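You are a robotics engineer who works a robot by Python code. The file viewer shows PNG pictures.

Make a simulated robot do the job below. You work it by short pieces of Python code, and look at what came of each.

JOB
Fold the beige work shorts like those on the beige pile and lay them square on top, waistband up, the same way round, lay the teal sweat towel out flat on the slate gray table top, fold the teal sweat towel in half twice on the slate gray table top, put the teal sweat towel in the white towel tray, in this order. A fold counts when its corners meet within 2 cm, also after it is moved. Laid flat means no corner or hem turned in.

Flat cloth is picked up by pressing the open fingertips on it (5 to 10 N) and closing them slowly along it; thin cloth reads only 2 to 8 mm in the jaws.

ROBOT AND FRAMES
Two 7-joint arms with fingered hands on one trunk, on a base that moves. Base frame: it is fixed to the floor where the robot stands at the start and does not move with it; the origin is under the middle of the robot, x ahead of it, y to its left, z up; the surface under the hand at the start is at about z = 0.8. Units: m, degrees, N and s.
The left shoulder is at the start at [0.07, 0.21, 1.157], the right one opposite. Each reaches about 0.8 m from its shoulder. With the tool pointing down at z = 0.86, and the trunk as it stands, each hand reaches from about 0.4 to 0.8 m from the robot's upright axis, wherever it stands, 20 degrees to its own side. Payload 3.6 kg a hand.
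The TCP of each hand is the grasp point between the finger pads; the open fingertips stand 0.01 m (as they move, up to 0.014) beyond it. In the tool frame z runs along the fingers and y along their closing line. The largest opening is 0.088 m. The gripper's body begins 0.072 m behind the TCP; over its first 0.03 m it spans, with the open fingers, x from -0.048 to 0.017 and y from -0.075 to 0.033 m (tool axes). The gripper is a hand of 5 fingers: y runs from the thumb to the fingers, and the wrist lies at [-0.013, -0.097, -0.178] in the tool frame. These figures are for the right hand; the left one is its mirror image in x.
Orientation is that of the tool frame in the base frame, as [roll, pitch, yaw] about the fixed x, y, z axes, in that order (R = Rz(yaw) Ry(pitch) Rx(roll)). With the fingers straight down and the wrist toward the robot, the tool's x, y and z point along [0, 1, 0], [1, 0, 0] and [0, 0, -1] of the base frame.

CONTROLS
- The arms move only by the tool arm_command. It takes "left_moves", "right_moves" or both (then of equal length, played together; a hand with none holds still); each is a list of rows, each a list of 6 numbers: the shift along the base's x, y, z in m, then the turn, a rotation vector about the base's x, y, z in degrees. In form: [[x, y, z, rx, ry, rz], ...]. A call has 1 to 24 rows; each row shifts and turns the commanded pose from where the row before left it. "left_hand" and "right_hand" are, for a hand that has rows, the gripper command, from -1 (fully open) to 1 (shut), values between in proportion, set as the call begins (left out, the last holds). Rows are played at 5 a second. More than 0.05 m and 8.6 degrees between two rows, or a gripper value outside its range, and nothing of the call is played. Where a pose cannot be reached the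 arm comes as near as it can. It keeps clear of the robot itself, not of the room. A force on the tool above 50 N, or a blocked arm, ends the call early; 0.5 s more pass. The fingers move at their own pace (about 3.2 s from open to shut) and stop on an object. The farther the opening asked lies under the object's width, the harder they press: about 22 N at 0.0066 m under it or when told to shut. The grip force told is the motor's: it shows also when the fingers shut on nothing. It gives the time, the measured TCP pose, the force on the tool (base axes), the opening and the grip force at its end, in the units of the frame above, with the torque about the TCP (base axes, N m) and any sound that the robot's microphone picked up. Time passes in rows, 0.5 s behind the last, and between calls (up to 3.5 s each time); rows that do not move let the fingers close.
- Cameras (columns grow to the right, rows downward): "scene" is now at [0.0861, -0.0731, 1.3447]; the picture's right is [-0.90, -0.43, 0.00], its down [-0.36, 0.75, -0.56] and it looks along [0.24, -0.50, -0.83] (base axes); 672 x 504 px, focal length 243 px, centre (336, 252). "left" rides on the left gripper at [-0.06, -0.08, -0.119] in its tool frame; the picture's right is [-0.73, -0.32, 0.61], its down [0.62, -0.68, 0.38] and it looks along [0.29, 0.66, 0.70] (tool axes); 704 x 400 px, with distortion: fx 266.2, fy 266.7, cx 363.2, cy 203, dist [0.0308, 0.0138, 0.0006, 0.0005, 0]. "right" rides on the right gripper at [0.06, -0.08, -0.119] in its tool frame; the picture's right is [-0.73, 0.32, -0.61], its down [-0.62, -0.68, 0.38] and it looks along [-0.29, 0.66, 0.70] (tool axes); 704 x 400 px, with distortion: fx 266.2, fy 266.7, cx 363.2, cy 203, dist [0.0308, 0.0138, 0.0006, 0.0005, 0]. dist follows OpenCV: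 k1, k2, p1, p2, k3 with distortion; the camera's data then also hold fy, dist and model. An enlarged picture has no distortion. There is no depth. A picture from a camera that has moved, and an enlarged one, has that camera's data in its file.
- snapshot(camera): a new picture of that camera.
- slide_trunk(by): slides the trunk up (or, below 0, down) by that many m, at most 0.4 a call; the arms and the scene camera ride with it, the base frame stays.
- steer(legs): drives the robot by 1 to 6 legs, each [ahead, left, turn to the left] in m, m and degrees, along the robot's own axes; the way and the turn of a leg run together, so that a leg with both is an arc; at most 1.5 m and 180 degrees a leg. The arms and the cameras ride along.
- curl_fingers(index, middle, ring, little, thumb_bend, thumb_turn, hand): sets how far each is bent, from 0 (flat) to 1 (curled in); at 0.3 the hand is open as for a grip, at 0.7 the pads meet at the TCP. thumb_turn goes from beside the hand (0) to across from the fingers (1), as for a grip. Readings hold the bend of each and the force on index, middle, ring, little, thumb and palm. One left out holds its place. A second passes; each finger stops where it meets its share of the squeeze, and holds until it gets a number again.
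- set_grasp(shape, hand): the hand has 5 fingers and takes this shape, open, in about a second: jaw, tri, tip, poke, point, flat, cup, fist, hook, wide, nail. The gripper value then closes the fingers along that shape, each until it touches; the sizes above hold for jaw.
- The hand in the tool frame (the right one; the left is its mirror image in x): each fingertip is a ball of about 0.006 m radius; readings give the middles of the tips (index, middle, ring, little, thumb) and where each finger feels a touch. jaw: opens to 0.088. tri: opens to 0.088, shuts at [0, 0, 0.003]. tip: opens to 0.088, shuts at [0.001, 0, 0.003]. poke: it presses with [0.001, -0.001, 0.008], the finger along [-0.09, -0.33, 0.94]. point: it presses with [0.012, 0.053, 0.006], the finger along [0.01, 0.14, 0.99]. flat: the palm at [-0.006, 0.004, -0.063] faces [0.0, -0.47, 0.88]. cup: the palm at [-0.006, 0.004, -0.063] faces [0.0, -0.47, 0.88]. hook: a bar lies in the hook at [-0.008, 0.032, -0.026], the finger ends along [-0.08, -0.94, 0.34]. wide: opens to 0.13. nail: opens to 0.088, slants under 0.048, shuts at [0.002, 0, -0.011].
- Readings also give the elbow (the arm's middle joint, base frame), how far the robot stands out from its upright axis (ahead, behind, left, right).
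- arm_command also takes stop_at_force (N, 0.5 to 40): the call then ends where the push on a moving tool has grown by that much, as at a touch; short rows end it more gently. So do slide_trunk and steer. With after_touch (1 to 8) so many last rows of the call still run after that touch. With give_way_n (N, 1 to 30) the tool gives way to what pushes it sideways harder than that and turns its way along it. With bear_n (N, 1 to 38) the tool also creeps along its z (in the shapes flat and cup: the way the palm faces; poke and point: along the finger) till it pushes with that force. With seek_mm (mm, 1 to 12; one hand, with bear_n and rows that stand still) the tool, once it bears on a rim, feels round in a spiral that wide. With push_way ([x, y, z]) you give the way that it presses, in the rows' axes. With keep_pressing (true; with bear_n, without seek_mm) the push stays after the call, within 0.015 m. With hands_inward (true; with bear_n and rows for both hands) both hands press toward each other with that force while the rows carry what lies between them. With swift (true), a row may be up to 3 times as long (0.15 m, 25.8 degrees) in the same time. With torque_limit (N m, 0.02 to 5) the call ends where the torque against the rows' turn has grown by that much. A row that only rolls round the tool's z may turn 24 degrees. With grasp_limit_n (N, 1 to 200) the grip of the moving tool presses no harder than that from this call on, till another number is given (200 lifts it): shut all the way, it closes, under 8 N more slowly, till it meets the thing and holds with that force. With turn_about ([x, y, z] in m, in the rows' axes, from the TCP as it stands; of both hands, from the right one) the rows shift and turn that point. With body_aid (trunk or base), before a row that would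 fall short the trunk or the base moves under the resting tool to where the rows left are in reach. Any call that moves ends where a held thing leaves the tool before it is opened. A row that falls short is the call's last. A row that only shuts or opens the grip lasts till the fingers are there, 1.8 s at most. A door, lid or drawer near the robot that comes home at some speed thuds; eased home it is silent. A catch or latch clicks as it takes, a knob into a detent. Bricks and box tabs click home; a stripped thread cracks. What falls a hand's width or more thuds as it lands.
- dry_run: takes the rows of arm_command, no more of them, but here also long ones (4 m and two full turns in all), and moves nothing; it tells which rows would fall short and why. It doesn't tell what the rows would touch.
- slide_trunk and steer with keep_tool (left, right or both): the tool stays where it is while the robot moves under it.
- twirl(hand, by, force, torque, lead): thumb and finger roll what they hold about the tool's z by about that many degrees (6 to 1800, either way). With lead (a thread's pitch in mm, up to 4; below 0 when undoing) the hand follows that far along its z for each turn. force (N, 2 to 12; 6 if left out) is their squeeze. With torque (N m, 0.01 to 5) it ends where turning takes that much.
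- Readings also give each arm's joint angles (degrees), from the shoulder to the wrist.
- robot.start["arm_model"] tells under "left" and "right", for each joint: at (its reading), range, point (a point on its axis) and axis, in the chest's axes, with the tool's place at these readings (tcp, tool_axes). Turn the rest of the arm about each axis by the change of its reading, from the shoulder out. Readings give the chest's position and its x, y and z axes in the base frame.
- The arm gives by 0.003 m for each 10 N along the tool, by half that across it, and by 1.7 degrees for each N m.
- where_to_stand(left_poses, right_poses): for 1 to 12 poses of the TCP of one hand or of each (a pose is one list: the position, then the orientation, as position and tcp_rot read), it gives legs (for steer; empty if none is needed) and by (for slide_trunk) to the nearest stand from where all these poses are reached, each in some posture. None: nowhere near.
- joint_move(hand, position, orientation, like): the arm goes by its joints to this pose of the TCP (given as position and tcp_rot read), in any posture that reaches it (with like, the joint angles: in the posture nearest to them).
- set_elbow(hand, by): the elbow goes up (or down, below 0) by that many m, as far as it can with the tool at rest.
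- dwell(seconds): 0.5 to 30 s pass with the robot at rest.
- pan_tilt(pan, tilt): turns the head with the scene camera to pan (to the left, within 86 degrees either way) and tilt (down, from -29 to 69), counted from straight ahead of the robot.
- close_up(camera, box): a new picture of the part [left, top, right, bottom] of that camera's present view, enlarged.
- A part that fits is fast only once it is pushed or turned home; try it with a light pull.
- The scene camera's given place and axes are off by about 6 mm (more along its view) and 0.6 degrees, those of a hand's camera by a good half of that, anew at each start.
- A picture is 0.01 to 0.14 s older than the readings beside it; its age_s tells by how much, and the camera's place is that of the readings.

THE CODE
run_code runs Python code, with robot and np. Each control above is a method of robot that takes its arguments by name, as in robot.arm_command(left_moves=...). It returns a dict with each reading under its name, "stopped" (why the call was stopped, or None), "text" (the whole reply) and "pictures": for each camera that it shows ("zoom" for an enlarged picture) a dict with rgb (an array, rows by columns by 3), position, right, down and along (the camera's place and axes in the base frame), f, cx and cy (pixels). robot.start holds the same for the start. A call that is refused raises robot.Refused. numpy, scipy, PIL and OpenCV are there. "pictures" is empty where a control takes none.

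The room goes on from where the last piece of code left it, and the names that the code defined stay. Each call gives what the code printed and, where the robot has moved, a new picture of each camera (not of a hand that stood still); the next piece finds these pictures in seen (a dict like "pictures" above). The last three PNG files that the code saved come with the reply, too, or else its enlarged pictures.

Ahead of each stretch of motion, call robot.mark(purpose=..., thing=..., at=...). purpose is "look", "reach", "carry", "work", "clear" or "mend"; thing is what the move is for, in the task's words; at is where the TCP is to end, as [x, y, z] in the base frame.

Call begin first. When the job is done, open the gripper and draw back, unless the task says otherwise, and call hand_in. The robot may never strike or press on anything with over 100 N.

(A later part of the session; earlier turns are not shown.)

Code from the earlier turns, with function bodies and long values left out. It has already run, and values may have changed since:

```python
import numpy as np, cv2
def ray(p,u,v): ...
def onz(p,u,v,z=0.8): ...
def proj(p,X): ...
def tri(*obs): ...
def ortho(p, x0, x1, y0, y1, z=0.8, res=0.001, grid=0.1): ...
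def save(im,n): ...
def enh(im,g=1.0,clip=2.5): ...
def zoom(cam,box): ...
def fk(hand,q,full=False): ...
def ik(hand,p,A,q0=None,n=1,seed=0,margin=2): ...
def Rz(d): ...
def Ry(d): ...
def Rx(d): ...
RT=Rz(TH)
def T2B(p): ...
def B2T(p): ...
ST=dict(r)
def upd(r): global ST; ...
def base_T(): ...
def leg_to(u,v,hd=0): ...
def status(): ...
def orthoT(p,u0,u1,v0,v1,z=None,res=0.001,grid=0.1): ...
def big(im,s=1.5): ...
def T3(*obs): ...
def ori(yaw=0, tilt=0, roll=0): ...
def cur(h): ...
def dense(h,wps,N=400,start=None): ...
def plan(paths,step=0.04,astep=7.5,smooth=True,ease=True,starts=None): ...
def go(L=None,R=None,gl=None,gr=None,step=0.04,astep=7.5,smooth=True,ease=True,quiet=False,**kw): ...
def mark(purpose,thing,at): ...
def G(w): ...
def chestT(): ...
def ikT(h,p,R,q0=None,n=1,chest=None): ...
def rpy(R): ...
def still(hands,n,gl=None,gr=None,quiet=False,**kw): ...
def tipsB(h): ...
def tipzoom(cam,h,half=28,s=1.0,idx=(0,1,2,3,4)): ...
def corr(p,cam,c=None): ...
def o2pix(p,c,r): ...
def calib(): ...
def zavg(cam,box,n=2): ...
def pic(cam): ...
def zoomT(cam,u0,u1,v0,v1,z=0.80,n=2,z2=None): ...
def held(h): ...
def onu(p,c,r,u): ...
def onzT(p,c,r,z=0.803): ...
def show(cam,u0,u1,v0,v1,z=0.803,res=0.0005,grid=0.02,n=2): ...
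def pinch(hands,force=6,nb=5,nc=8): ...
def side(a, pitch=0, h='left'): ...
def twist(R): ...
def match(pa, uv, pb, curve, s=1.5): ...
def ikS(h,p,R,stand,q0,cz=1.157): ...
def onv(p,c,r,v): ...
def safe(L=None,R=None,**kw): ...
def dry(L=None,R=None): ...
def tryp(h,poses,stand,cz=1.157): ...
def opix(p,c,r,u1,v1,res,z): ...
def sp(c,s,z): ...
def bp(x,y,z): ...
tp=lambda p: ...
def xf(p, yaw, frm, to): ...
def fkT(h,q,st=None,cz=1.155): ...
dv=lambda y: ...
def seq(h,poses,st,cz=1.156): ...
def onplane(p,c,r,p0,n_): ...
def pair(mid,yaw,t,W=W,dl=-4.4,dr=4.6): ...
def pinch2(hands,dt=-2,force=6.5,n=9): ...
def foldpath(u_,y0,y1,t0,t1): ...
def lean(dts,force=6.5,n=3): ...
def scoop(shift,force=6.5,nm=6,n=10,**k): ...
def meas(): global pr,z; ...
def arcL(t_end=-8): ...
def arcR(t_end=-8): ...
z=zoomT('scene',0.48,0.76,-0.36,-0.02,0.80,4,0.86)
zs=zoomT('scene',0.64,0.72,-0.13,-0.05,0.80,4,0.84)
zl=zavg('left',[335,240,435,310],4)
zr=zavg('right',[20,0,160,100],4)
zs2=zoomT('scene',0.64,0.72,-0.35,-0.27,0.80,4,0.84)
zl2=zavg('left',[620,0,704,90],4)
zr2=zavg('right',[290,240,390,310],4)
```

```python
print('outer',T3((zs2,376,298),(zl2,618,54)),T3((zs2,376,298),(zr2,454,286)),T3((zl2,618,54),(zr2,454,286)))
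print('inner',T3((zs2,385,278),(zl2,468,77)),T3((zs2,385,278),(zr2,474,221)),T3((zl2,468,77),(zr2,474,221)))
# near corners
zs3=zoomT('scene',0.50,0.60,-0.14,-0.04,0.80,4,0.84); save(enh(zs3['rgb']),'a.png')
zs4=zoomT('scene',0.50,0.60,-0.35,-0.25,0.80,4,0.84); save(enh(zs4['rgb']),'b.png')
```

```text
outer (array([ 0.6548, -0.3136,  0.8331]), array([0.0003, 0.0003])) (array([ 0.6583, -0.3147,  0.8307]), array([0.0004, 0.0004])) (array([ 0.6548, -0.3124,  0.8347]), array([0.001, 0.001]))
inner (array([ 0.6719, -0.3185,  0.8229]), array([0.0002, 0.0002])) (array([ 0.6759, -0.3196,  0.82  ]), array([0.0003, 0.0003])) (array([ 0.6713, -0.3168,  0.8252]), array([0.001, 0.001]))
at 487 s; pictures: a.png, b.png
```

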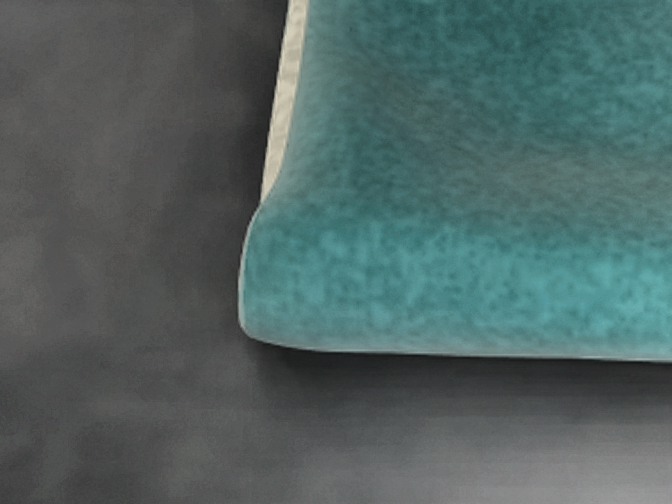

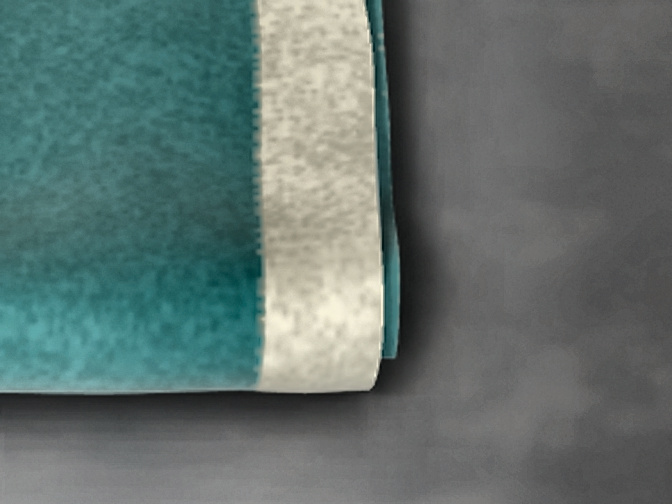

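```python
print([ (k,ST[k]) for k in ST if 'stand' in k])
for st in [(0.12,-0.715,0),(0.12,-0.66,0),(0.12,-0.62,0),(0.10,-0.715,0)]:
    Ls=[];Rs=[]
    for (u,zz,t) in [(0.72,1.02,15),(0.86,0.99,28),(0.865,0.935,25),(0.82,0.875,12),(0.785,0.83,0),(0.775,0.825,-6)]:
        l,r_=pair([u,-0.715,zz],0,t,W=0.16); Ls.append(l); Rs.append(r_)
    print(st); print('  L',seq('left',Ls,st)); print('  R',seq('right',Rs,st))
p=pic('scene'); save(big(p['rgb'][230:340,400:600],4) if 'big' in globals() else p['rgb'],'a.png')
print(onzT(p,458,316,0.0),onzT(p,262,316,0.0))
```

```text
[('stands out', [0.76, 0.27, 0.33, 0.38])]
(0.12, -0.715, 0)
  L 0.0/34/105/-77 0.0/22/71/-49 0.0/19/64/-45 0.0/20/67/-51 0.0/19/65/-56 0.0/17/62/-59
  R 0.0/35/105/-76 0.0/23/72/-49 0.0/20/65/-44 0.0/21/67/-51 0.0/20/65/-55 0.0/18/62/-59
(0.12, -0.66, 0)
  L 0.0/25/100/-77 0.0/14/66/-50 0.0/11/58/-45 0.0/12/61/-51 0.0/11/59/-55 0.0/9/55/-58
  R 0.0/44/108/-71 0.0/30/75/-45 0.0/27/68/-41 0.0/28/71/-47 0.0/27/69/-53 0.0/25/65/-57
(0.12, -0.62, 0)
  L 0.0/18/95/-78 0.0/7/60/-51 0.0/4/52/-46 0.0/5/55/-51 0.0/3/52/-55 0.0/1/47/-58
  R 0.0/50/109/-66 0.0/35/75/-42 0.0/32/69/-38 0.0/33/72/-44 0.0/32/69/-50 0.0/30/66/-54
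(0.1, -0.715, 0)
  L 0.0/33/100/-72 0.0/19/63/-45 0.0/16/55/-40 0.0/17/59/-46 0.0/15/56/-52 0.0/13/52/-56
  R 0.0/33/100/-73 0.0/20/64/-45 0.0/16/56/-40 0.0/17/59/-47 0.0/16/57/-52 0.0/14/53/-56
[ 0.3766 -0.8578  0.    ] [ 0.3861  0.2256 -0.    ]
at 487 s; pictures: a.png
```

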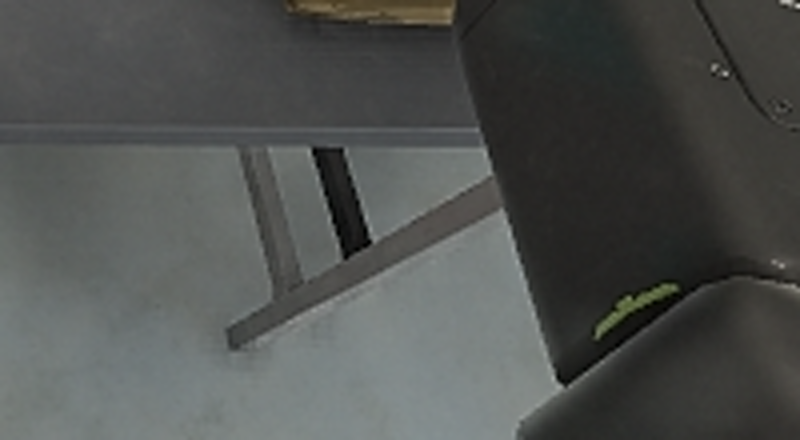

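```python
for st in [(0.12,-0.60,0),(0.10,-0.60,0),(0.08,-0.66,0),(0.07,-0.715,0),(0.05,-0.715,0)]:
    Ls=[];Rs=[]
    for (u,zz,t) in [(0.70,1.0,20),(0.86,0.99,30),(0.87,0.935,27),(0.82,0.875,12),(0.785,0.83,0),(0.775,0.825,-6)]:
        l,r_=pair([u,-0.715,zz],0,t,W=0.16); Ls.append(l); Rs.append(r_)
    print(st); print('  L',seq('left',Ls,st)); print('  R',seq('right',Rs,st))
print(robot.start['text'][:1500])
```

```text
(0.12, -0.6, 0)
  L 0.0/17/101/-78 0.0/4/58/-50 0.0/0/46/-43 0.0/1/51/-50 0.0/0/47/-53 0.0/-2/43/-56
  R 0.0/57/116/-62 0.0/38/76/-39 0.0/34/68/-34 0.0/35/72/-42 0.0/34/70/-48 0.0/33/67/-53
(0.1, -0.6, 0)
  L 0.0/16/96/-78 0.0/0/48/-46 0.0/-6/32/-37 0.0/-3/39/-47 0.0/-5/35/-51 0.0/-9/26/-54
  R 0.0/55/112/-60 0.0/34/69/-36 0.0/30/59/-31 0.0/32/64/-40 0.0/30/62/-46 0.0/28/58/-51
(0.08, -0.66, 0)
  L 0.0/25/98/-73 0.0/7/49/-41 0.0/0/33/-32 0.0/3/41/-43 0.0/1/36/-49 0.0/-2/28/-52
  R 0.0/43/106/-65 0.0/24/60/-37 0.0/18/48/-31 0.0/21/54/-41 0.0/19/51/-48 0.0/17/46/-52
(0.07, -0.715, 0)
  L 0.0/33/100/-68 0.0/14/51/-37 0.0/7/36/-29 0.0/10/43/-40 0.0/8/39/-47 0.0/4/33/-51
  R 0.0/34/101/-69 0.0/14/51/-37 0.0/7/36/-30 0.0/10/44/-41 0.0/8/40/-47 0.0/5/33/-51
(0.05, -0.715, 0)
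  L 0.0/32/95/-65 0.0/8/38/-31 0.4/-4/11/-19 0.3/-9/4/-29 0.0/-6/11/-36 0.6/-6/11/-41
  R 0.0/32/95/-66 0.0/8/39/-32 0.4/-4/11/-20 0.4/-8/4/-30 0.0/-7/6/-39 0.6/-4/11/-44
t: 0.0
left_position: [0.5679, -0.0263, 1.1246]
left_tcp_rot: [-179.9, 0.0, 90.1]
left_contact_force: [0.0, 0.0, 0.0]
left_torque: [0.0, 0.0, 0.0]
left_gripper_width: 0.0877
left_grasp_force: 0.1
left_shape: jaw
left_bend: [0.3, 0.3, 0.3, 0.3, 0.3, 0.97]
left_finger forces: [0.0, 0.0, 0.0, 0.0, 0.0, 0.1]
left_fingertips: [[-0.0053, 0.0493, 0.0021], [0.0093, 0.0502, 0.0033], [0.023, 0.0499, 0.0002], [0.0357, 0.0481, -0.0161], [0.0003, -0.0502, 0.0011]]
left_joint angles: [125.4, 11.1, -110.7, 85.3, 90.2, -68.9, 74.6]
left_elbow: [0.325, 0.243, 1.326]
right_position: [0.3327, -0.4781, 1.0774]
right_tcp_rot: [-180.0, -0.1, 90.1]
right_contact_force: [0.0, 0.0, 0.0]
right_torque: [0.0, 0.0, 0.0]
right_gripper_width: 0.0877
right_grasp_force: 0.1
right_shape: jaw
right_bend: [0.3, 0.3, 0.3, 0.3, 0.3, 0.97]
right_finger forces: [0.1, 0.0, 0.1, 0.0, 0.1, 0.0]
right_fingertips: [[0.0049, 0.0493, 0.0016], [-0.0088, 0.0495, 0.0034], [-0.0225, 0.0502, -0.0006], [-0.0364, 0.0484, -0.0162], [0.0006, -0.0497, 0.0011]]
right_joint angles: [-66.4, 65.3, 95.1, 122.7, 90.9, -80.9, 8.1]
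right_elbow: [-0.024, -0.501, 1.119]
trunk travel left (down, up): [-0.693, 0.247]
robot x, y, heading: [0.0033, -0.0001, 0.0]
stands out: [0.63, 0.27, 0.31, 0.56]
chest position: [0.0022, -0.002, 1.157]
chest axes: [[1.0, 0.0, -0.0019], [0.0, 1.0, 0.0017], [0.0019, -0.0017, 1.0]]
head pan, tilt: [-64.6, 56.1]
at 487 s; pictures: none, as the robot has not moved
```

```python
l1,r1=pair([0.585,-0.191,0.878],-2.8,10,W=0.163)
l2,r2=pair([0.547,-0.190,0.866],-2.8,13,W=0.16)
l3,r3=pair([0.544,-0.190,0.842],-2.8,13,W=0.16)
print(np.round(l3[0],4),np.round(r3[0],4))
mark('reach','teal sweat towel',[0.544,-0.19,0.842])
safe(L=[l1,l2,l3],R=[r1,r2,r3],gl=G(0.05),gr=G(0.05),step=0.022)
print(np.round(tipsB('left')@RT,4)); print(np.round(tipsB('right')@RT,4))
```

```text
[ 0.5479 -0.1101  0.842 ] [ 0.5401 -0.2699  0.842 ]
every row is in reach
["left joints allow a turn about the tool's z of: [50.0, -110.0]", "right joints allow a turn about the tool's z of: [20.0, -50.0]"]
t 488.6 base T [-0.049 -0.172  0.044] chest z 1.1549 stopped None
  left T [ 0.5474 -0.1102  0.8425] rot [166.8, -0.2, 66.0] F [0.0, -0.1, 0.8] w 0.0496 g 0.0 ff [0.0, 0.0, 0.0, 0.0, 0.0, 0.0] q [70.5, 31.6, -93.6, 97.6, 20.8, -60.8, 79.7]
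  right T [ 0.539  -0.2695  0.842 ] rot [167.2, 0.2, 75.2] F [0.4, 0.4, 0.8] w 0.05 g 0.0 ff [0.1, 0.1, 0.1, 0.1, 0.0, 0.1] q [66.2, 35.7, -88.7, 101.5, 18.6, -66.1, 80.3]
[[ 0.5764 -0.1189  0.8465]
 [ 0.5789 -0.1056  0.8464]
 [ 0.5808 -0.0913  0.8491]
 [ 0.581  -0.0783  0.8601]
 [ 0.5169 -0.1068  0.8329]]
[[ 0.5697 -0.2637  0.845 ]
 [ 0.57   -0.2783  0.846 ]
 [ 0.5725 -0.2911  0.8479]
 [ 0.5701 -0.3047  0.8588]
 [ 0.5092 -0.2699  0.8333]]
at 489 s; pictures: scene, right, left
```

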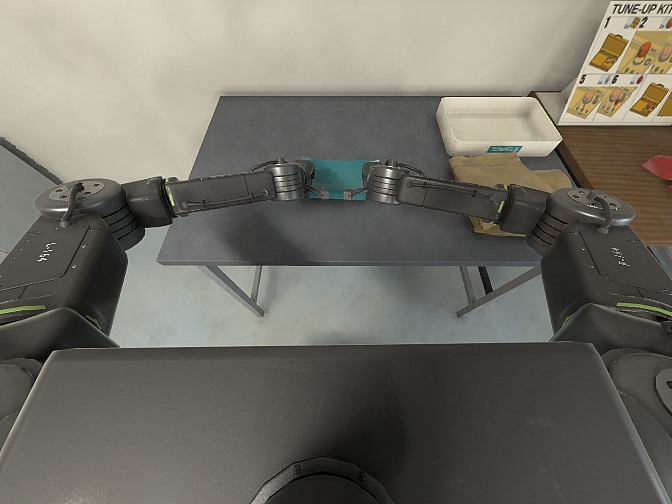

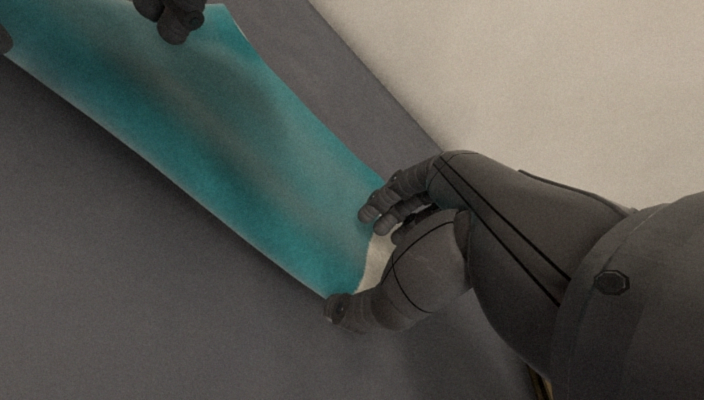

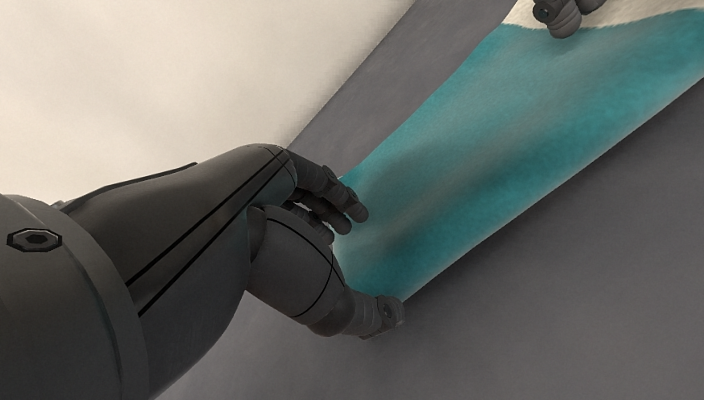

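```python
pl=pic('left'); pr=pic('right')
print(B2T(pl['position']),B2T(pr['position']))
for (c,r_) in [(410,295),(500,224),(600,150),(700,79)]: print('L',np.round(onzT(pl,c,r_,0.817),4))
for (c,r_) in [(322,297),(240,234),(150,163),(10,60)]: print('R',np.round(onzT(pr,c,r_,0.817),4))
save(orthoT(pl,0.48,0.70,-0.34,-0.04,0.817,0.0004,0.02),'a.png')
save(orthoT(pr,0.48,0.70,-0.34,-0.04,0.817,0.0004,0.02),'b.png')
```

```text
[ 0.4367 -0.1578  0.9386] [ 0.4307 -0.2096  0.9425]
L [ 0.527  -0.1127  0.817 ]
L [ 0.5244 -0.1726  0.817 ]
L [ 0.5211 -0.2238  0.817 ]
L [ 0.5188 -0.2615  0.817 ]
R [ 0.5199 -0.2681  0.817 ]
R [ 0.5217 -0.211   0.817 ]
R [ 0.5249 -0.1592  0.817 ]
R [ 0.5277 -0.1023  0.817 ]
at 489 s; pictures: a.png, b.png
```

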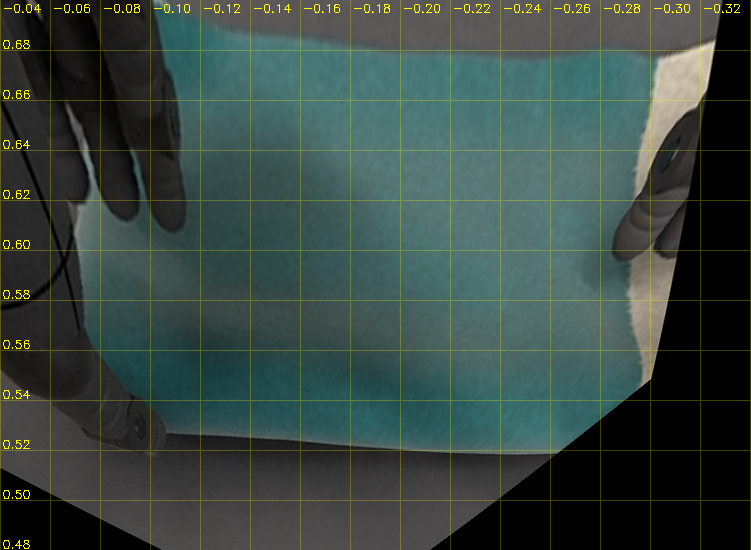

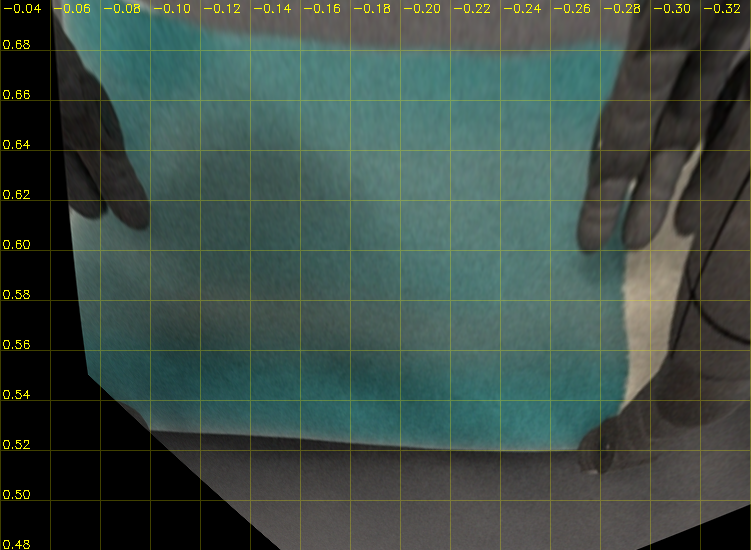

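```python
mark('reach','teal sweat towel',[0.544,-0.19,0.817])
l4,r4=pair([0.544,-0.190,0.826],-2.8,13,W=0.16)
safe(L=[l4],R=[r4],step=0.01,quiet=True)
still('lr',5,bear_n=6.5)
print(np.round(tipsB('left')@RT,4)); print(np.round(tipsB('right')@RT,4))
```

```text
every row is in reach
["left joints allow a turn about the tool's z of: [50.0, -110.0]", "right joints allow a turn about the tool's z of: [20.0, -50.0]"]
["left joints allow a turn about the tool's z of: [50.0, -30.0]", "right joints allow a turn about the tool's z of: [120.0, -50.0]"]
t 491.1 base T [-0.049 -0.172  0.044] chest z 1.155 stopped None
  left T [ 0.5492 -0.1098  0.8183] rot [166.8, -0.3, 66.1] F [-0.1, 0.3, 1.6] w 0.0496 g 0.0 ff [0.0, 0.0, 0.0, 0.1, 0.0, 0.1] q [67.7, 30.4, -93.9, 94.3, 17.9, -58.4, 80.4]
  right T [ 0.5424 -0.2699  0.8169] rot [166.8, 0.2, 75.0] F [-0.6, 0.8, 5.1] w 0.0485 g 0.1 ff [0.0, 0.0, 0.0, 0.0, 3.4, 0.1] q [63.4, 34.4, -89.1, 97.8, 15.3, -63.3, 81.3]
[[ 0.5782 -0.1185  0.8223]
 [ 0.5807 -0.1052  0.8222]
 [ 0.5826 -0.091   0.8249]
 [ 0.5827 -0.0779  0.8359]
 [ 0.5187 -0.1065  0.8087]]
[[ 0.5724 -0.2639  0.8216]
 [ 0.5734 -0.2787  0.8211]
 [ 0.5758 -0.2915  0.823 ]
 [ 0.5733 -0.3051  0.8339]
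 [ 0.5127 -0.2701  0.808 ]]
at 491 s; pictures: scene, right, left
```

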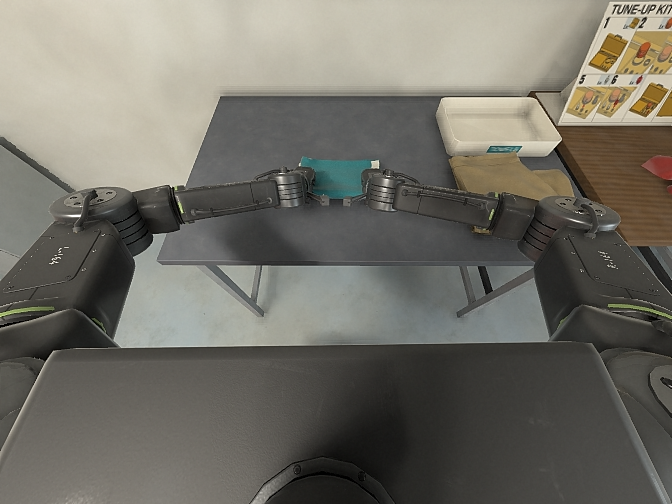

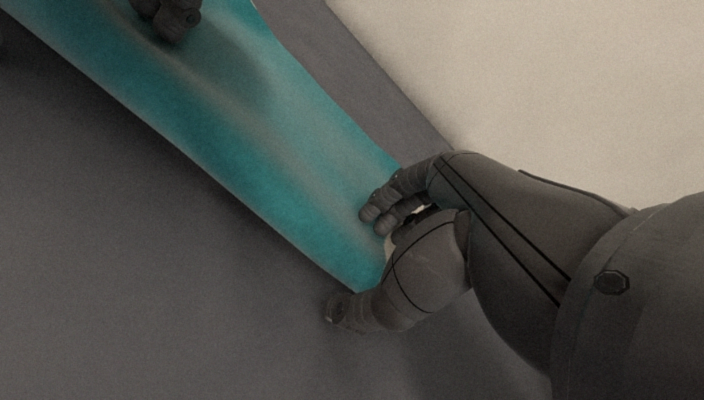

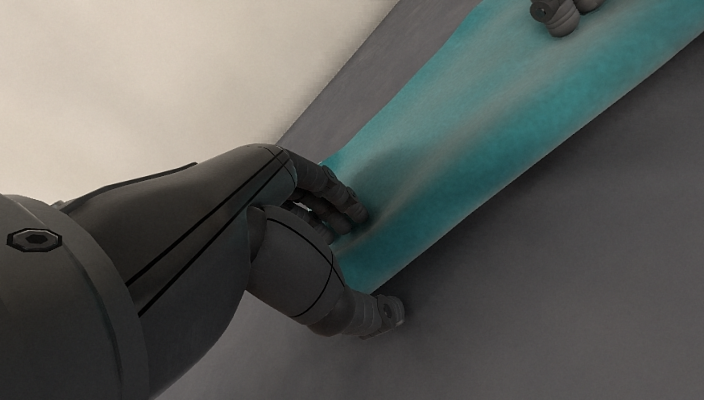

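```python
mark('work','teal sweat towel',[0.546,-0.19,0.815])
lean({'left':-2.5,'right':-3},6.5,3)
status()
print(np.round(tipsB('left')@RT,4)); print(np.round(tipsB('right')@RT,4))
```

```text
left [-1.1, 0.8, 4.2] [0.1, 0.0, 0.0, 0.0, 0.2, 0.1]
right [-0.4, 0.9, 5.6] [0.1, 0.0, 0.0, 0.0, 2.1, 0.0]
t 492.3 base T [-0.049 -0.172  0.044] chest z 1.155 stopped None
  left T [ 0.55   -0.1099  0.8162] rot [169.2, 0.1, 66.1] F [-1.1, 0.8, 4.2] w 0.0492 g 0.0 ff [0.1, 0.0, 0.0, 0.0, 0.2, 0.1] q [68.3, 29.8, -93.7, 92.5, 22.0, -57.8, 78.2]
  right T [ 0.5428 -0.2699  0.816 ] rot [169.5, 0.2, 75.1] F [-0.4, 0.9, 5.6] w 0.0514 g 0.0 ff [0.1, 0.0, 0.0, 0.0, 2.1, 0.0] q [64.2, 33.8, -88.7, 96.3, 19.6, -63.0, 78.8]
[[ 0.5802 -0.1182  0.8188]
 [ 0.5827 -0.1054  0.8183]
 [ 0.5836 -0.091   0.8214]
 [ 0.5842 -0.078   0.8323]
 [ 0.519  -0.1067  0.8079]]
[[ 0.5732 -0.2643  0.817 ]
 [ 0.5739 -0.2787  0.8188]
 [ 0.5749 -0.2925  0.8227]
 [ 0.5744 -0.305   0.8315]
 [ 0.5123 -0.2708  0.8079]]
at 492 s; pictures: scene
```

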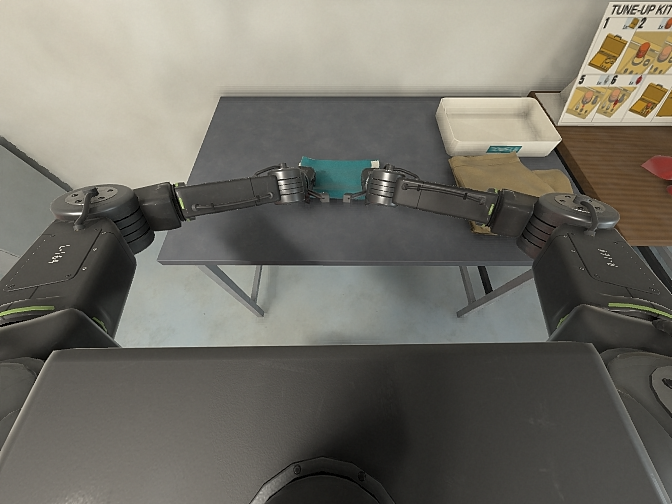

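```python
mark('work','teal sweat towel',[0.562,-0.191,0.816])
scoop({'left':0.016,'right':0.016},force=6.5,nm=7,n=11)
status()
z=zoomT('scene',0.48,0.76,-0.36,-0.02,0.80,3,0.86); save(z['rgb'],'a.png')
```

```text
left [ 0.5653 -0.1126  0.8199] [-0.9, -1.1, 7.5] gap 0.0188/0.0177 grip 21.7 None
right [ 0.559  -0.2697  0.8195] [0.9, 0.7, 8.4] gap 0.0196/0.0190 grip 22.6 None
t 495.1 base T [-0.049 -0.172  0.044] chest z 1.155 stopped None
  left T [ 0.5653 -0.1126  0.8199] rot [169.2, 0.1, 66.0] F [-0.9, -1.1, 7.5] w 0.0007 g 21.7 ff [0.1, 0.0, 0.0, 0.0, 0.0, 0.0] q [69.0, 28.1, -93.1, 88.7, 23.8, -56.0, 76.0]
  right T [ 0.559  -0.2697  0.8195] rot [169.4, 0.1, 75.1] F [0.9, 0.7, 8.4] w 0.0019 g 22.6 ff [0.0, 0.0, 0.1, 0.0, 0.1, 0.0] q [65.0, 32.4, -88.0, 92.5, 21.1, -61.2, 76.9]
at 495 s; pictures: scene, right, left, a.png
```

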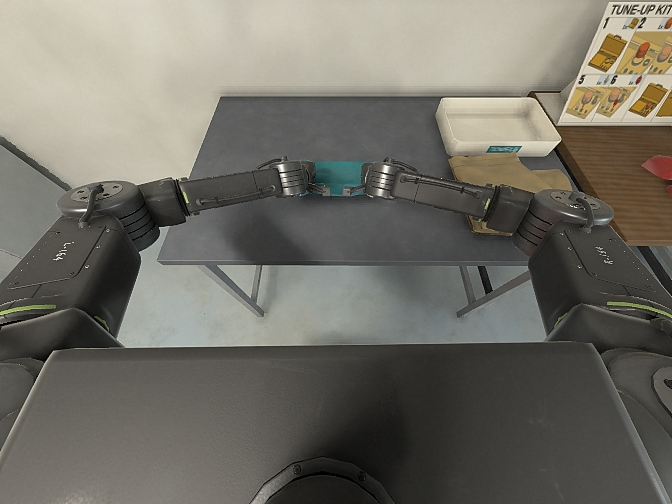

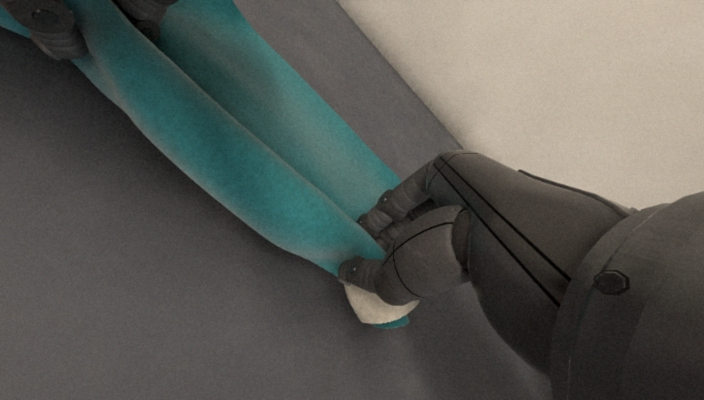

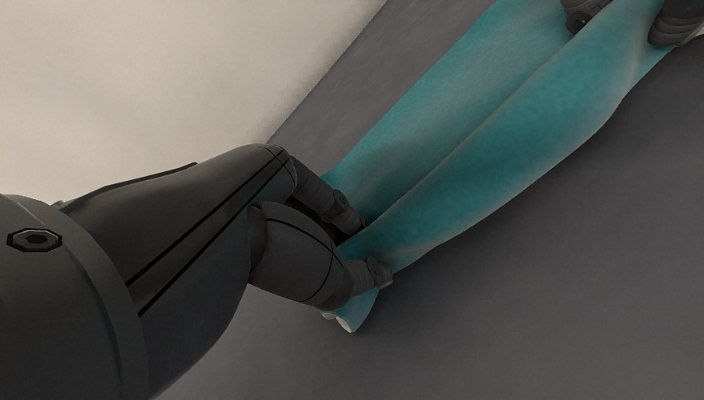

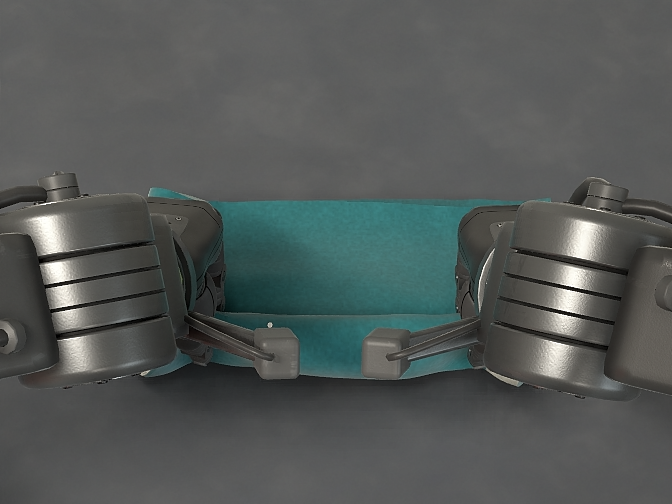

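```python
pL,pR=cur('left')[0],cur('right')[0]
Wt=float(np.linalg.norm((pL-pR)[:2])); yw=float(np.degrees(np.arctan2(-(pL[0]-pR[0]),pL[1]-pR[1]))); print(Wt,yw)
wp=[pair([0.572,-0.191,0.855],yw,11,W=Wt),pair([0.60,-0.192,0.925],-2,14,W=Wt),pair([0.61,-0.215,1.01],0,20,W=Wt)]
L=[w[0] for w in wp]; R=[w[1] for w in wp]
bT=base_T(); print(seq('left',L,bT)); print(seq('right',R,bT))
mark('carry','teal sweat towel',[0.61,-0.215,1.01])
safe(L=L,R=R,step=0.022)
print(held('left'),held('right'))
z=zoomT('scene',0.52,0.70,-0.38,-0.05,0.86,3,1.04); save(z['rgb'],'a.png')
```

```text
0.1572057568920426 -2.3021321064507942
0.0/27/87/-58 0.0/26/86/-60 0.0/23/89/-67
0.0/32/92/-61 0.0/32/91/-63 0.0/37/95/-62
every row is in reach
["left joints allow a turn about the tool's z of: [110.0, -90.0]", "right joints allow a turn about the tool's z of: [100.0, -110.0]"]
t 498.3 base T [-0.049 -0.172  0.044] chest z 1.155 stopped None
  left T [ 0.6114 -0.1359  1.0068] rot [160.2, 0.0, 68.9] F [-0.3, -0.7, -0.1] w 0.0 g 21.9 ff [0.0, 0.0, 0.1, 0.0, 0.0, 0.0] q [85.0, 25.3, -85.3, 91.2, 33.0, -67.6, 70.9]
  right T [ 0.61   -0.2936  1.0051] rot [160.5, -0.1, 77.9] F [0.8, 1.7, 0.3] w 0.0 g 22.0 ff [0.0, 0.0, 0.0, 0.0, 0.0, 0.1] q [81.2, 38.0, -80.3, 97.2, 34.7, -63.7, 63.9]
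gap 0.0166/0.0142 grip 21.9 gap 0.0179/0.0175 grip 22.0
at 500 s; pictures: scene, right, left, a.png
```

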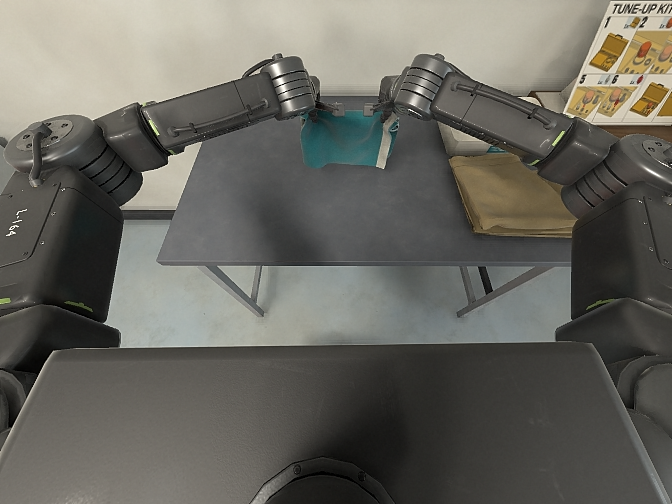

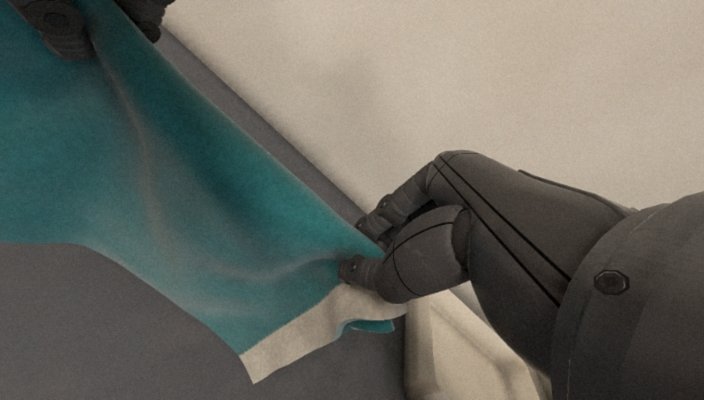

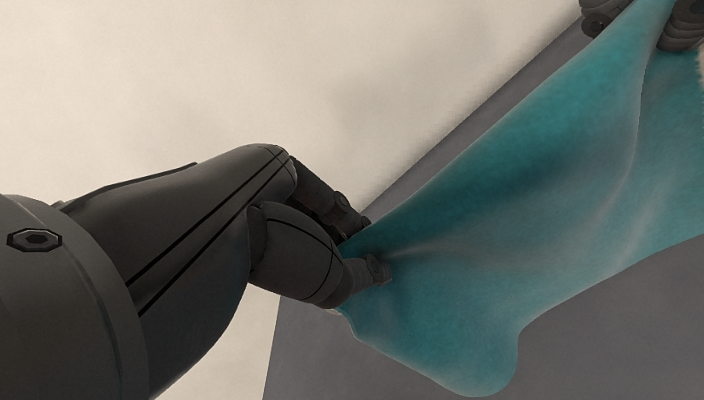

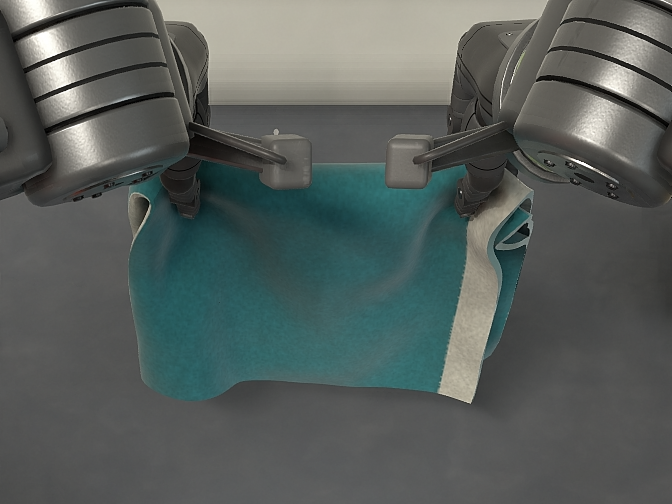

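```python
zA=zavg('scene',[368,100,412,175],4); save(enh(zA['rgb']),'a.png')
zB=zavg('scene',[290,100,334,175],4); save(enh(zB['rgb']),'b.png')
zC=zavg('right',[230,250,430,390],4); save(enh(zC['rgb']),'c.png')
pr=pic('right'); pl=pic('left')
print('C corner',T3((z,472,404),(pr,254,383)))
print('left bottom',T3((z,205,400),(pl,490,396)))
```

```text
C corner (array([ 0.6002, -0.3222,  0.8498]), array([0.0004, 0.0004]))
left bottom (array([ 0.5727, -0.1327,  0.8859]), array([0.0076, 0.0076]))
at 500 s; pictures: a.png, b.png, c.png
```

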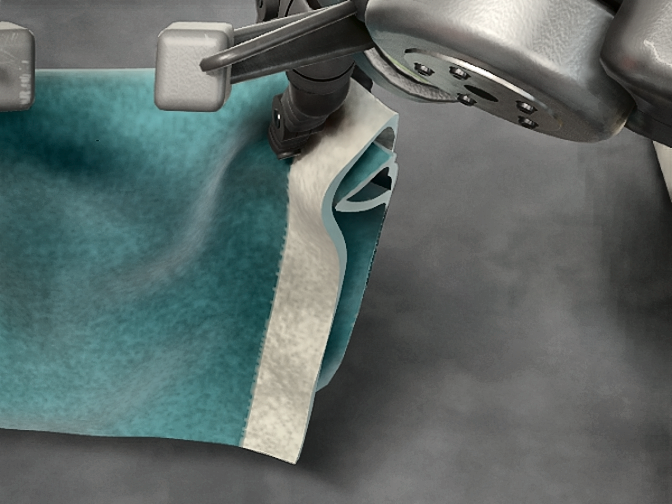

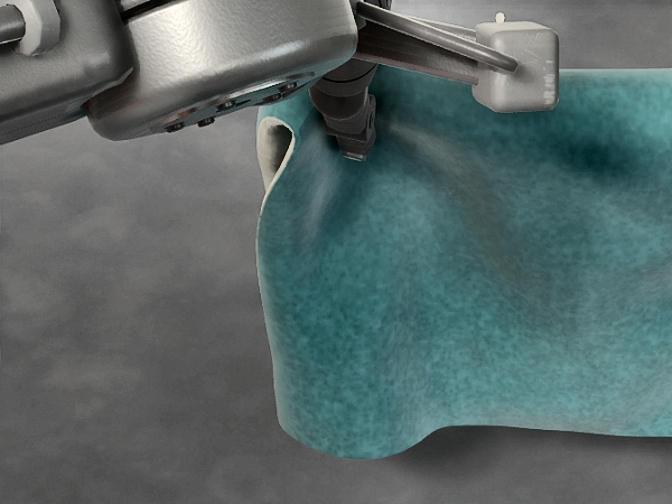

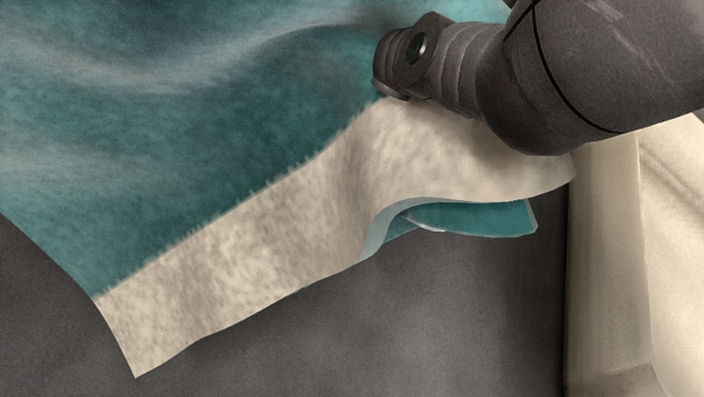

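```python
def ray_at_u(p,c,r,us):
    o=B2T(p['position']); q=onzT(p,c,r,0.8); d=q-o
    return [np.round(o+d*(u-o[0])/d[0],4) for u in us]
print('C',ray_at_u(zA,296,463,[0.60]))
print('D?',ray_at_u(zA,322,390,[0.60,0.61,0.62,0.63,0.64,0.66]))
print('inner apex',T3((zA,338,208),(zC,410,213)))
print('inner apex2',T3((zA,386,203),(zC,535,230)))
print('outer apex',T3((zA,397,115),(zC,575,178)))
zD=zavg('scene',[380,108,404,140],6); save(enh(zD['rgb']),'a.png')
zE=zavg('scene',[376,135,400,172],6); save(enh(zE['rgb']),'b.png')
zF=zavg('right',[325,300,415,355],6); save(enh(zF['rgb']),'c.png')
```

```text
C [array([ 0.6   , -0.3218,  0.8509])]
D? [array([ 0.6   , -0.3256,  0.8892]), array([ 0.61  , -0.3284,  0.8805]), array([ 0.62  , -0.3311,  0.8717]), array([ 0.63  , -0.3338,  0.863 ]), array([ 0.64  , -0.3366,  0.8543]), array([ 0.66  , -0.3421,  0.8368])]
inner apex (array([ 0.5882, -0.3135,  0.9799]), array([0.0011, 0.0011]))
inner apex2 (array([ 0.5847, -0.3296,  0.9918]), array([0.0074, 0.0074]))
outer apex (array([ 0.5887, -0.3261,  1.0129]), array([0.0003, 0.0003]))
at 500 s; pictures: a.png, b.png, c.png
```

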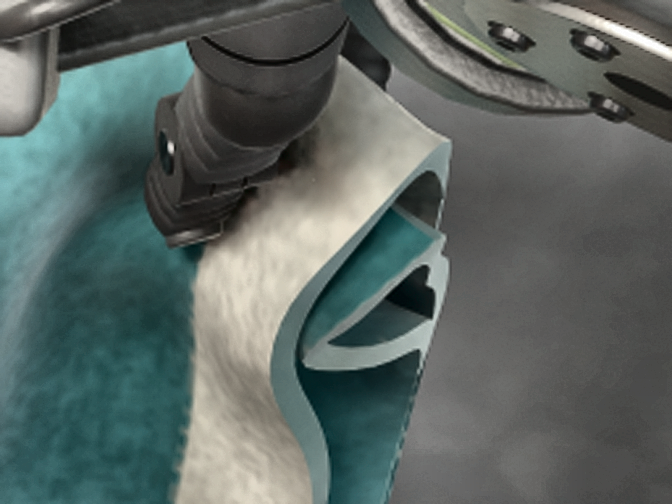

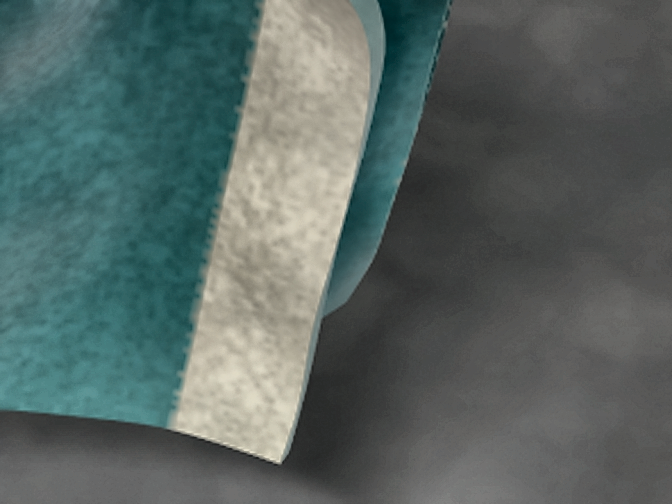

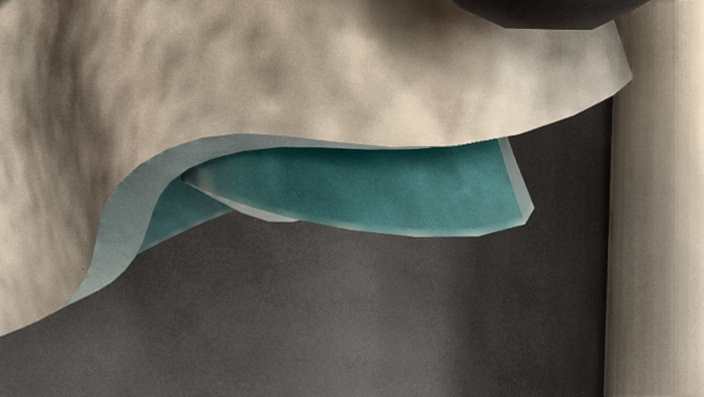

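```python
p=pic('scene')
for zz in (0,0.15,0.25): print(zz,onzT(p,336,345,zz)-np.array([base_T()[0],base_T()[1],0]),onzT(p,500,344,zz)-np.array([base_T()[0],base_T()[1],0]))
for st in [(0.12,-0.60,-10),(0.12,-0.62,-8),(0.10,-0.715,0),(0.125,-0.58,-13)]:
    Ls=[];Rs=[]
    for (u,zz,t) in [(0.78,1.05,25),(0.88,1.0,35),(0.895,0.94,35),(0.895,0.885,35),(0.86,0.85,22),(0.82,0.825,10)]:
        l,r_=pair([u,-0.715,zz],0,t,W=Wt); Ls.append(l); Rs.append(r_)
    print(st); print('  L',seq('left',Ls,st)); print('  R',seq('right',Rs,st))
s0=robot.start['pictures']['scene']; save(s0['rgb'],'a.png')
```

```text
0 [ 0.281  -0.0098  0.    ] [ 0.2783 -0.8703  0.    ]
0.15 [ 0.2628 -0.0095  0.15  ] [ 0.2605 -0.7748  0.15  ]
0.25 [ 0.2507 -0.0094  0.25  ] [ 0.2486 -0.7111  0.25  ]
(0.12, -0.6, -10)
  L 0.0/28/95/-75 0.0/20/69/-55 0.0/16/59/-48 0.0/13/51/-44 0.0/14/56/-47 0.0/16/61/-52
  R 0.0/32/88/-52 0.0/17/56/-29 0.0/10/42/-19 0.0/4/29/-10 0.0/9/39/-23 0.0/13/47/-34
(0.12, -0.62, -8)
  L 0.0/28/95/-73 0.0/20/69/-53 0.0/16/59/-46 0.0/12/51/-42 0.0/14/56/-45 0.0/16/61/-50
  R 0.0/33/90/-55 0.0/19/60/-32 0.0/13/47/-23 0.0/7/36/-16 0.0/12/44/-26 0.0/15/51/-37
(0.1, -0.715, 0)
  L 0.0/29/90/-63 0.0/17/60/-40 0.0/11/46/-31 0.0/7/36/-24 0.0/10/44/-32 0.0/13/50/-41
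  R 0.0/30/90/-63 0.0/18/60/-39 0.0/12/47/-31 0.0/7/36/-24 0.0/11/44/-32 0.0/13/50/-42
(0.125, -0.58, -13)
  L 0.0/29/96/-75 0.0/22/72/-57 0.0/18/63/-51 0.0/15/55/-48 0.0/17/60/-50 0.0/18/64/-53
  R 0.0/31/86/-50 0.0/14/53/-26 0.0/7/37/-15 0.0/-1/18/-3 0.0/6/34/-19 0.0/10/42/-31
at 500 s; pictures: a.png
```

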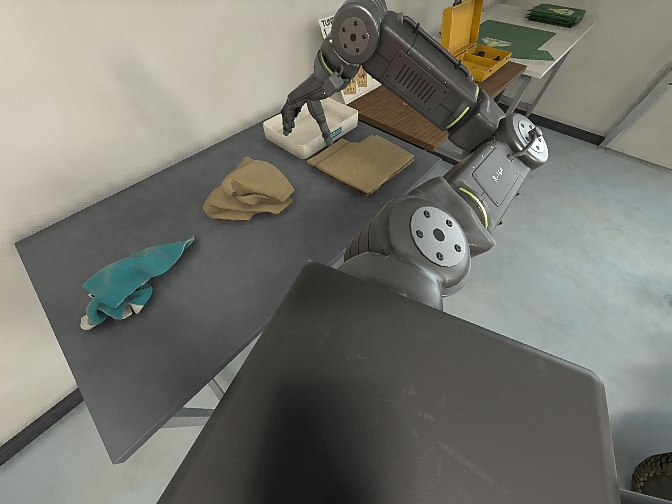

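```python
l,r_=pair([0.632,-0.207,1.056],3,26,W=Wt)
mark('carry','teal sweat towel',[0.79,-0.715,1.055])
safe(L=[l],R=[r_],step=0.015,quiet=True)
upd(robot.steer(legs=[leg_to(0.118,-0.61,-6)]))
status(); print(held('left'),held('right'))
```

```text
every row is in reach
["left joints allow a turn about the tool's z of: [120.0, -80.0]", "right joints allow a turn about the tool's z of: [100.0, -110.0]"]
t 504.9 base T [ 0.121 -0.613 -5.656] chest z 1.1571 stopped None
  left T [ 0.796  -0.6344  1.0553] rot [154.1, -0.2, 66.2] F [-0.3, -0.2, 0.0] w 0.0 g 22.1 ff [0.0, 0.0, 0.0, 0.0, 0.0, 0.0] q [88.2, 24.9, -84.4, 90.6, 29.5, -69.7, 73.0]
  right T [ 0.7885 -0.7911  1.0563] rot [154.1, 0.0, 74.9] F [0.9, 0.8, 0.5] w 0.0 g 21.8 ff [0.0, 0.0, 0.0, 0.1, 0.0, 0.0] q [83.8, 36.2, -78.0, 93.3, 34.0, -59.2, 60.1]
gap 0.0161/0.0142 grip 22.1 gap 0.0179/0.0170 grip 21.8
at 505 s; pictures: scene, right, left
```

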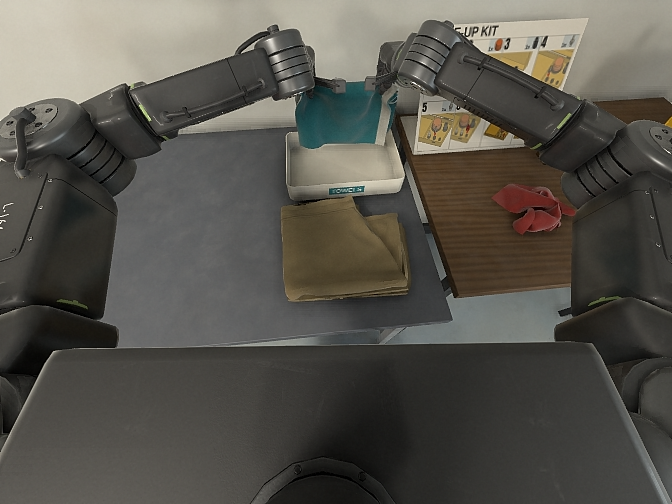

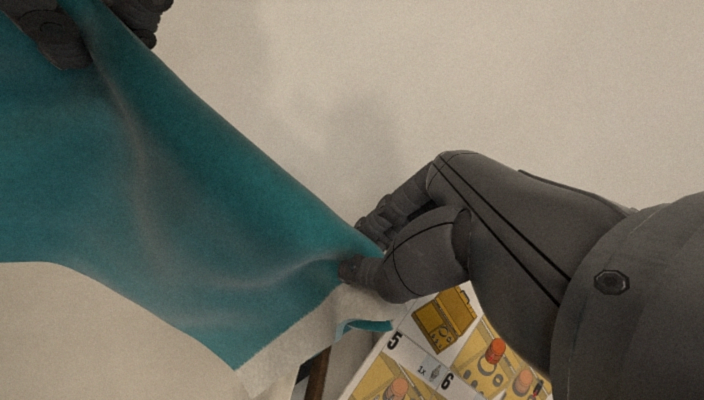

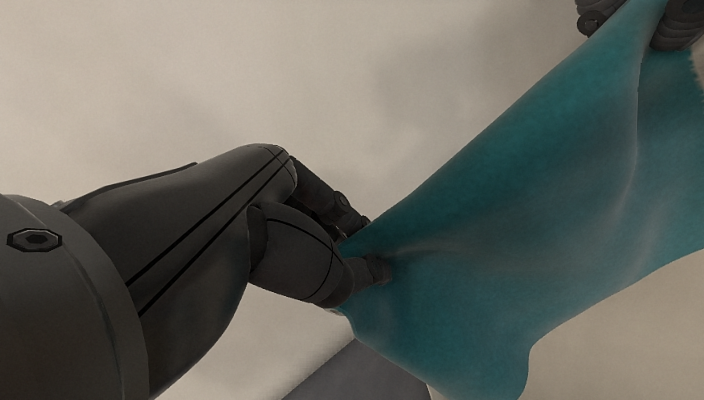

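```python
zt=zavg('scene',[270,95,420,207],5); save(enh(zt['rgb']),'a.png')
save(orthoT(zt,0.66,1.0,-0.93,-0.50,0.858,0.0005,0.02),'b.png')
save(enh(orthoT(zt,0.66,1.0,-0.93,-0.50,0.805,0.0005,0.02)),'c.png')
```

```text
at 507 s; pictures: a.png, b.png, c.png
```

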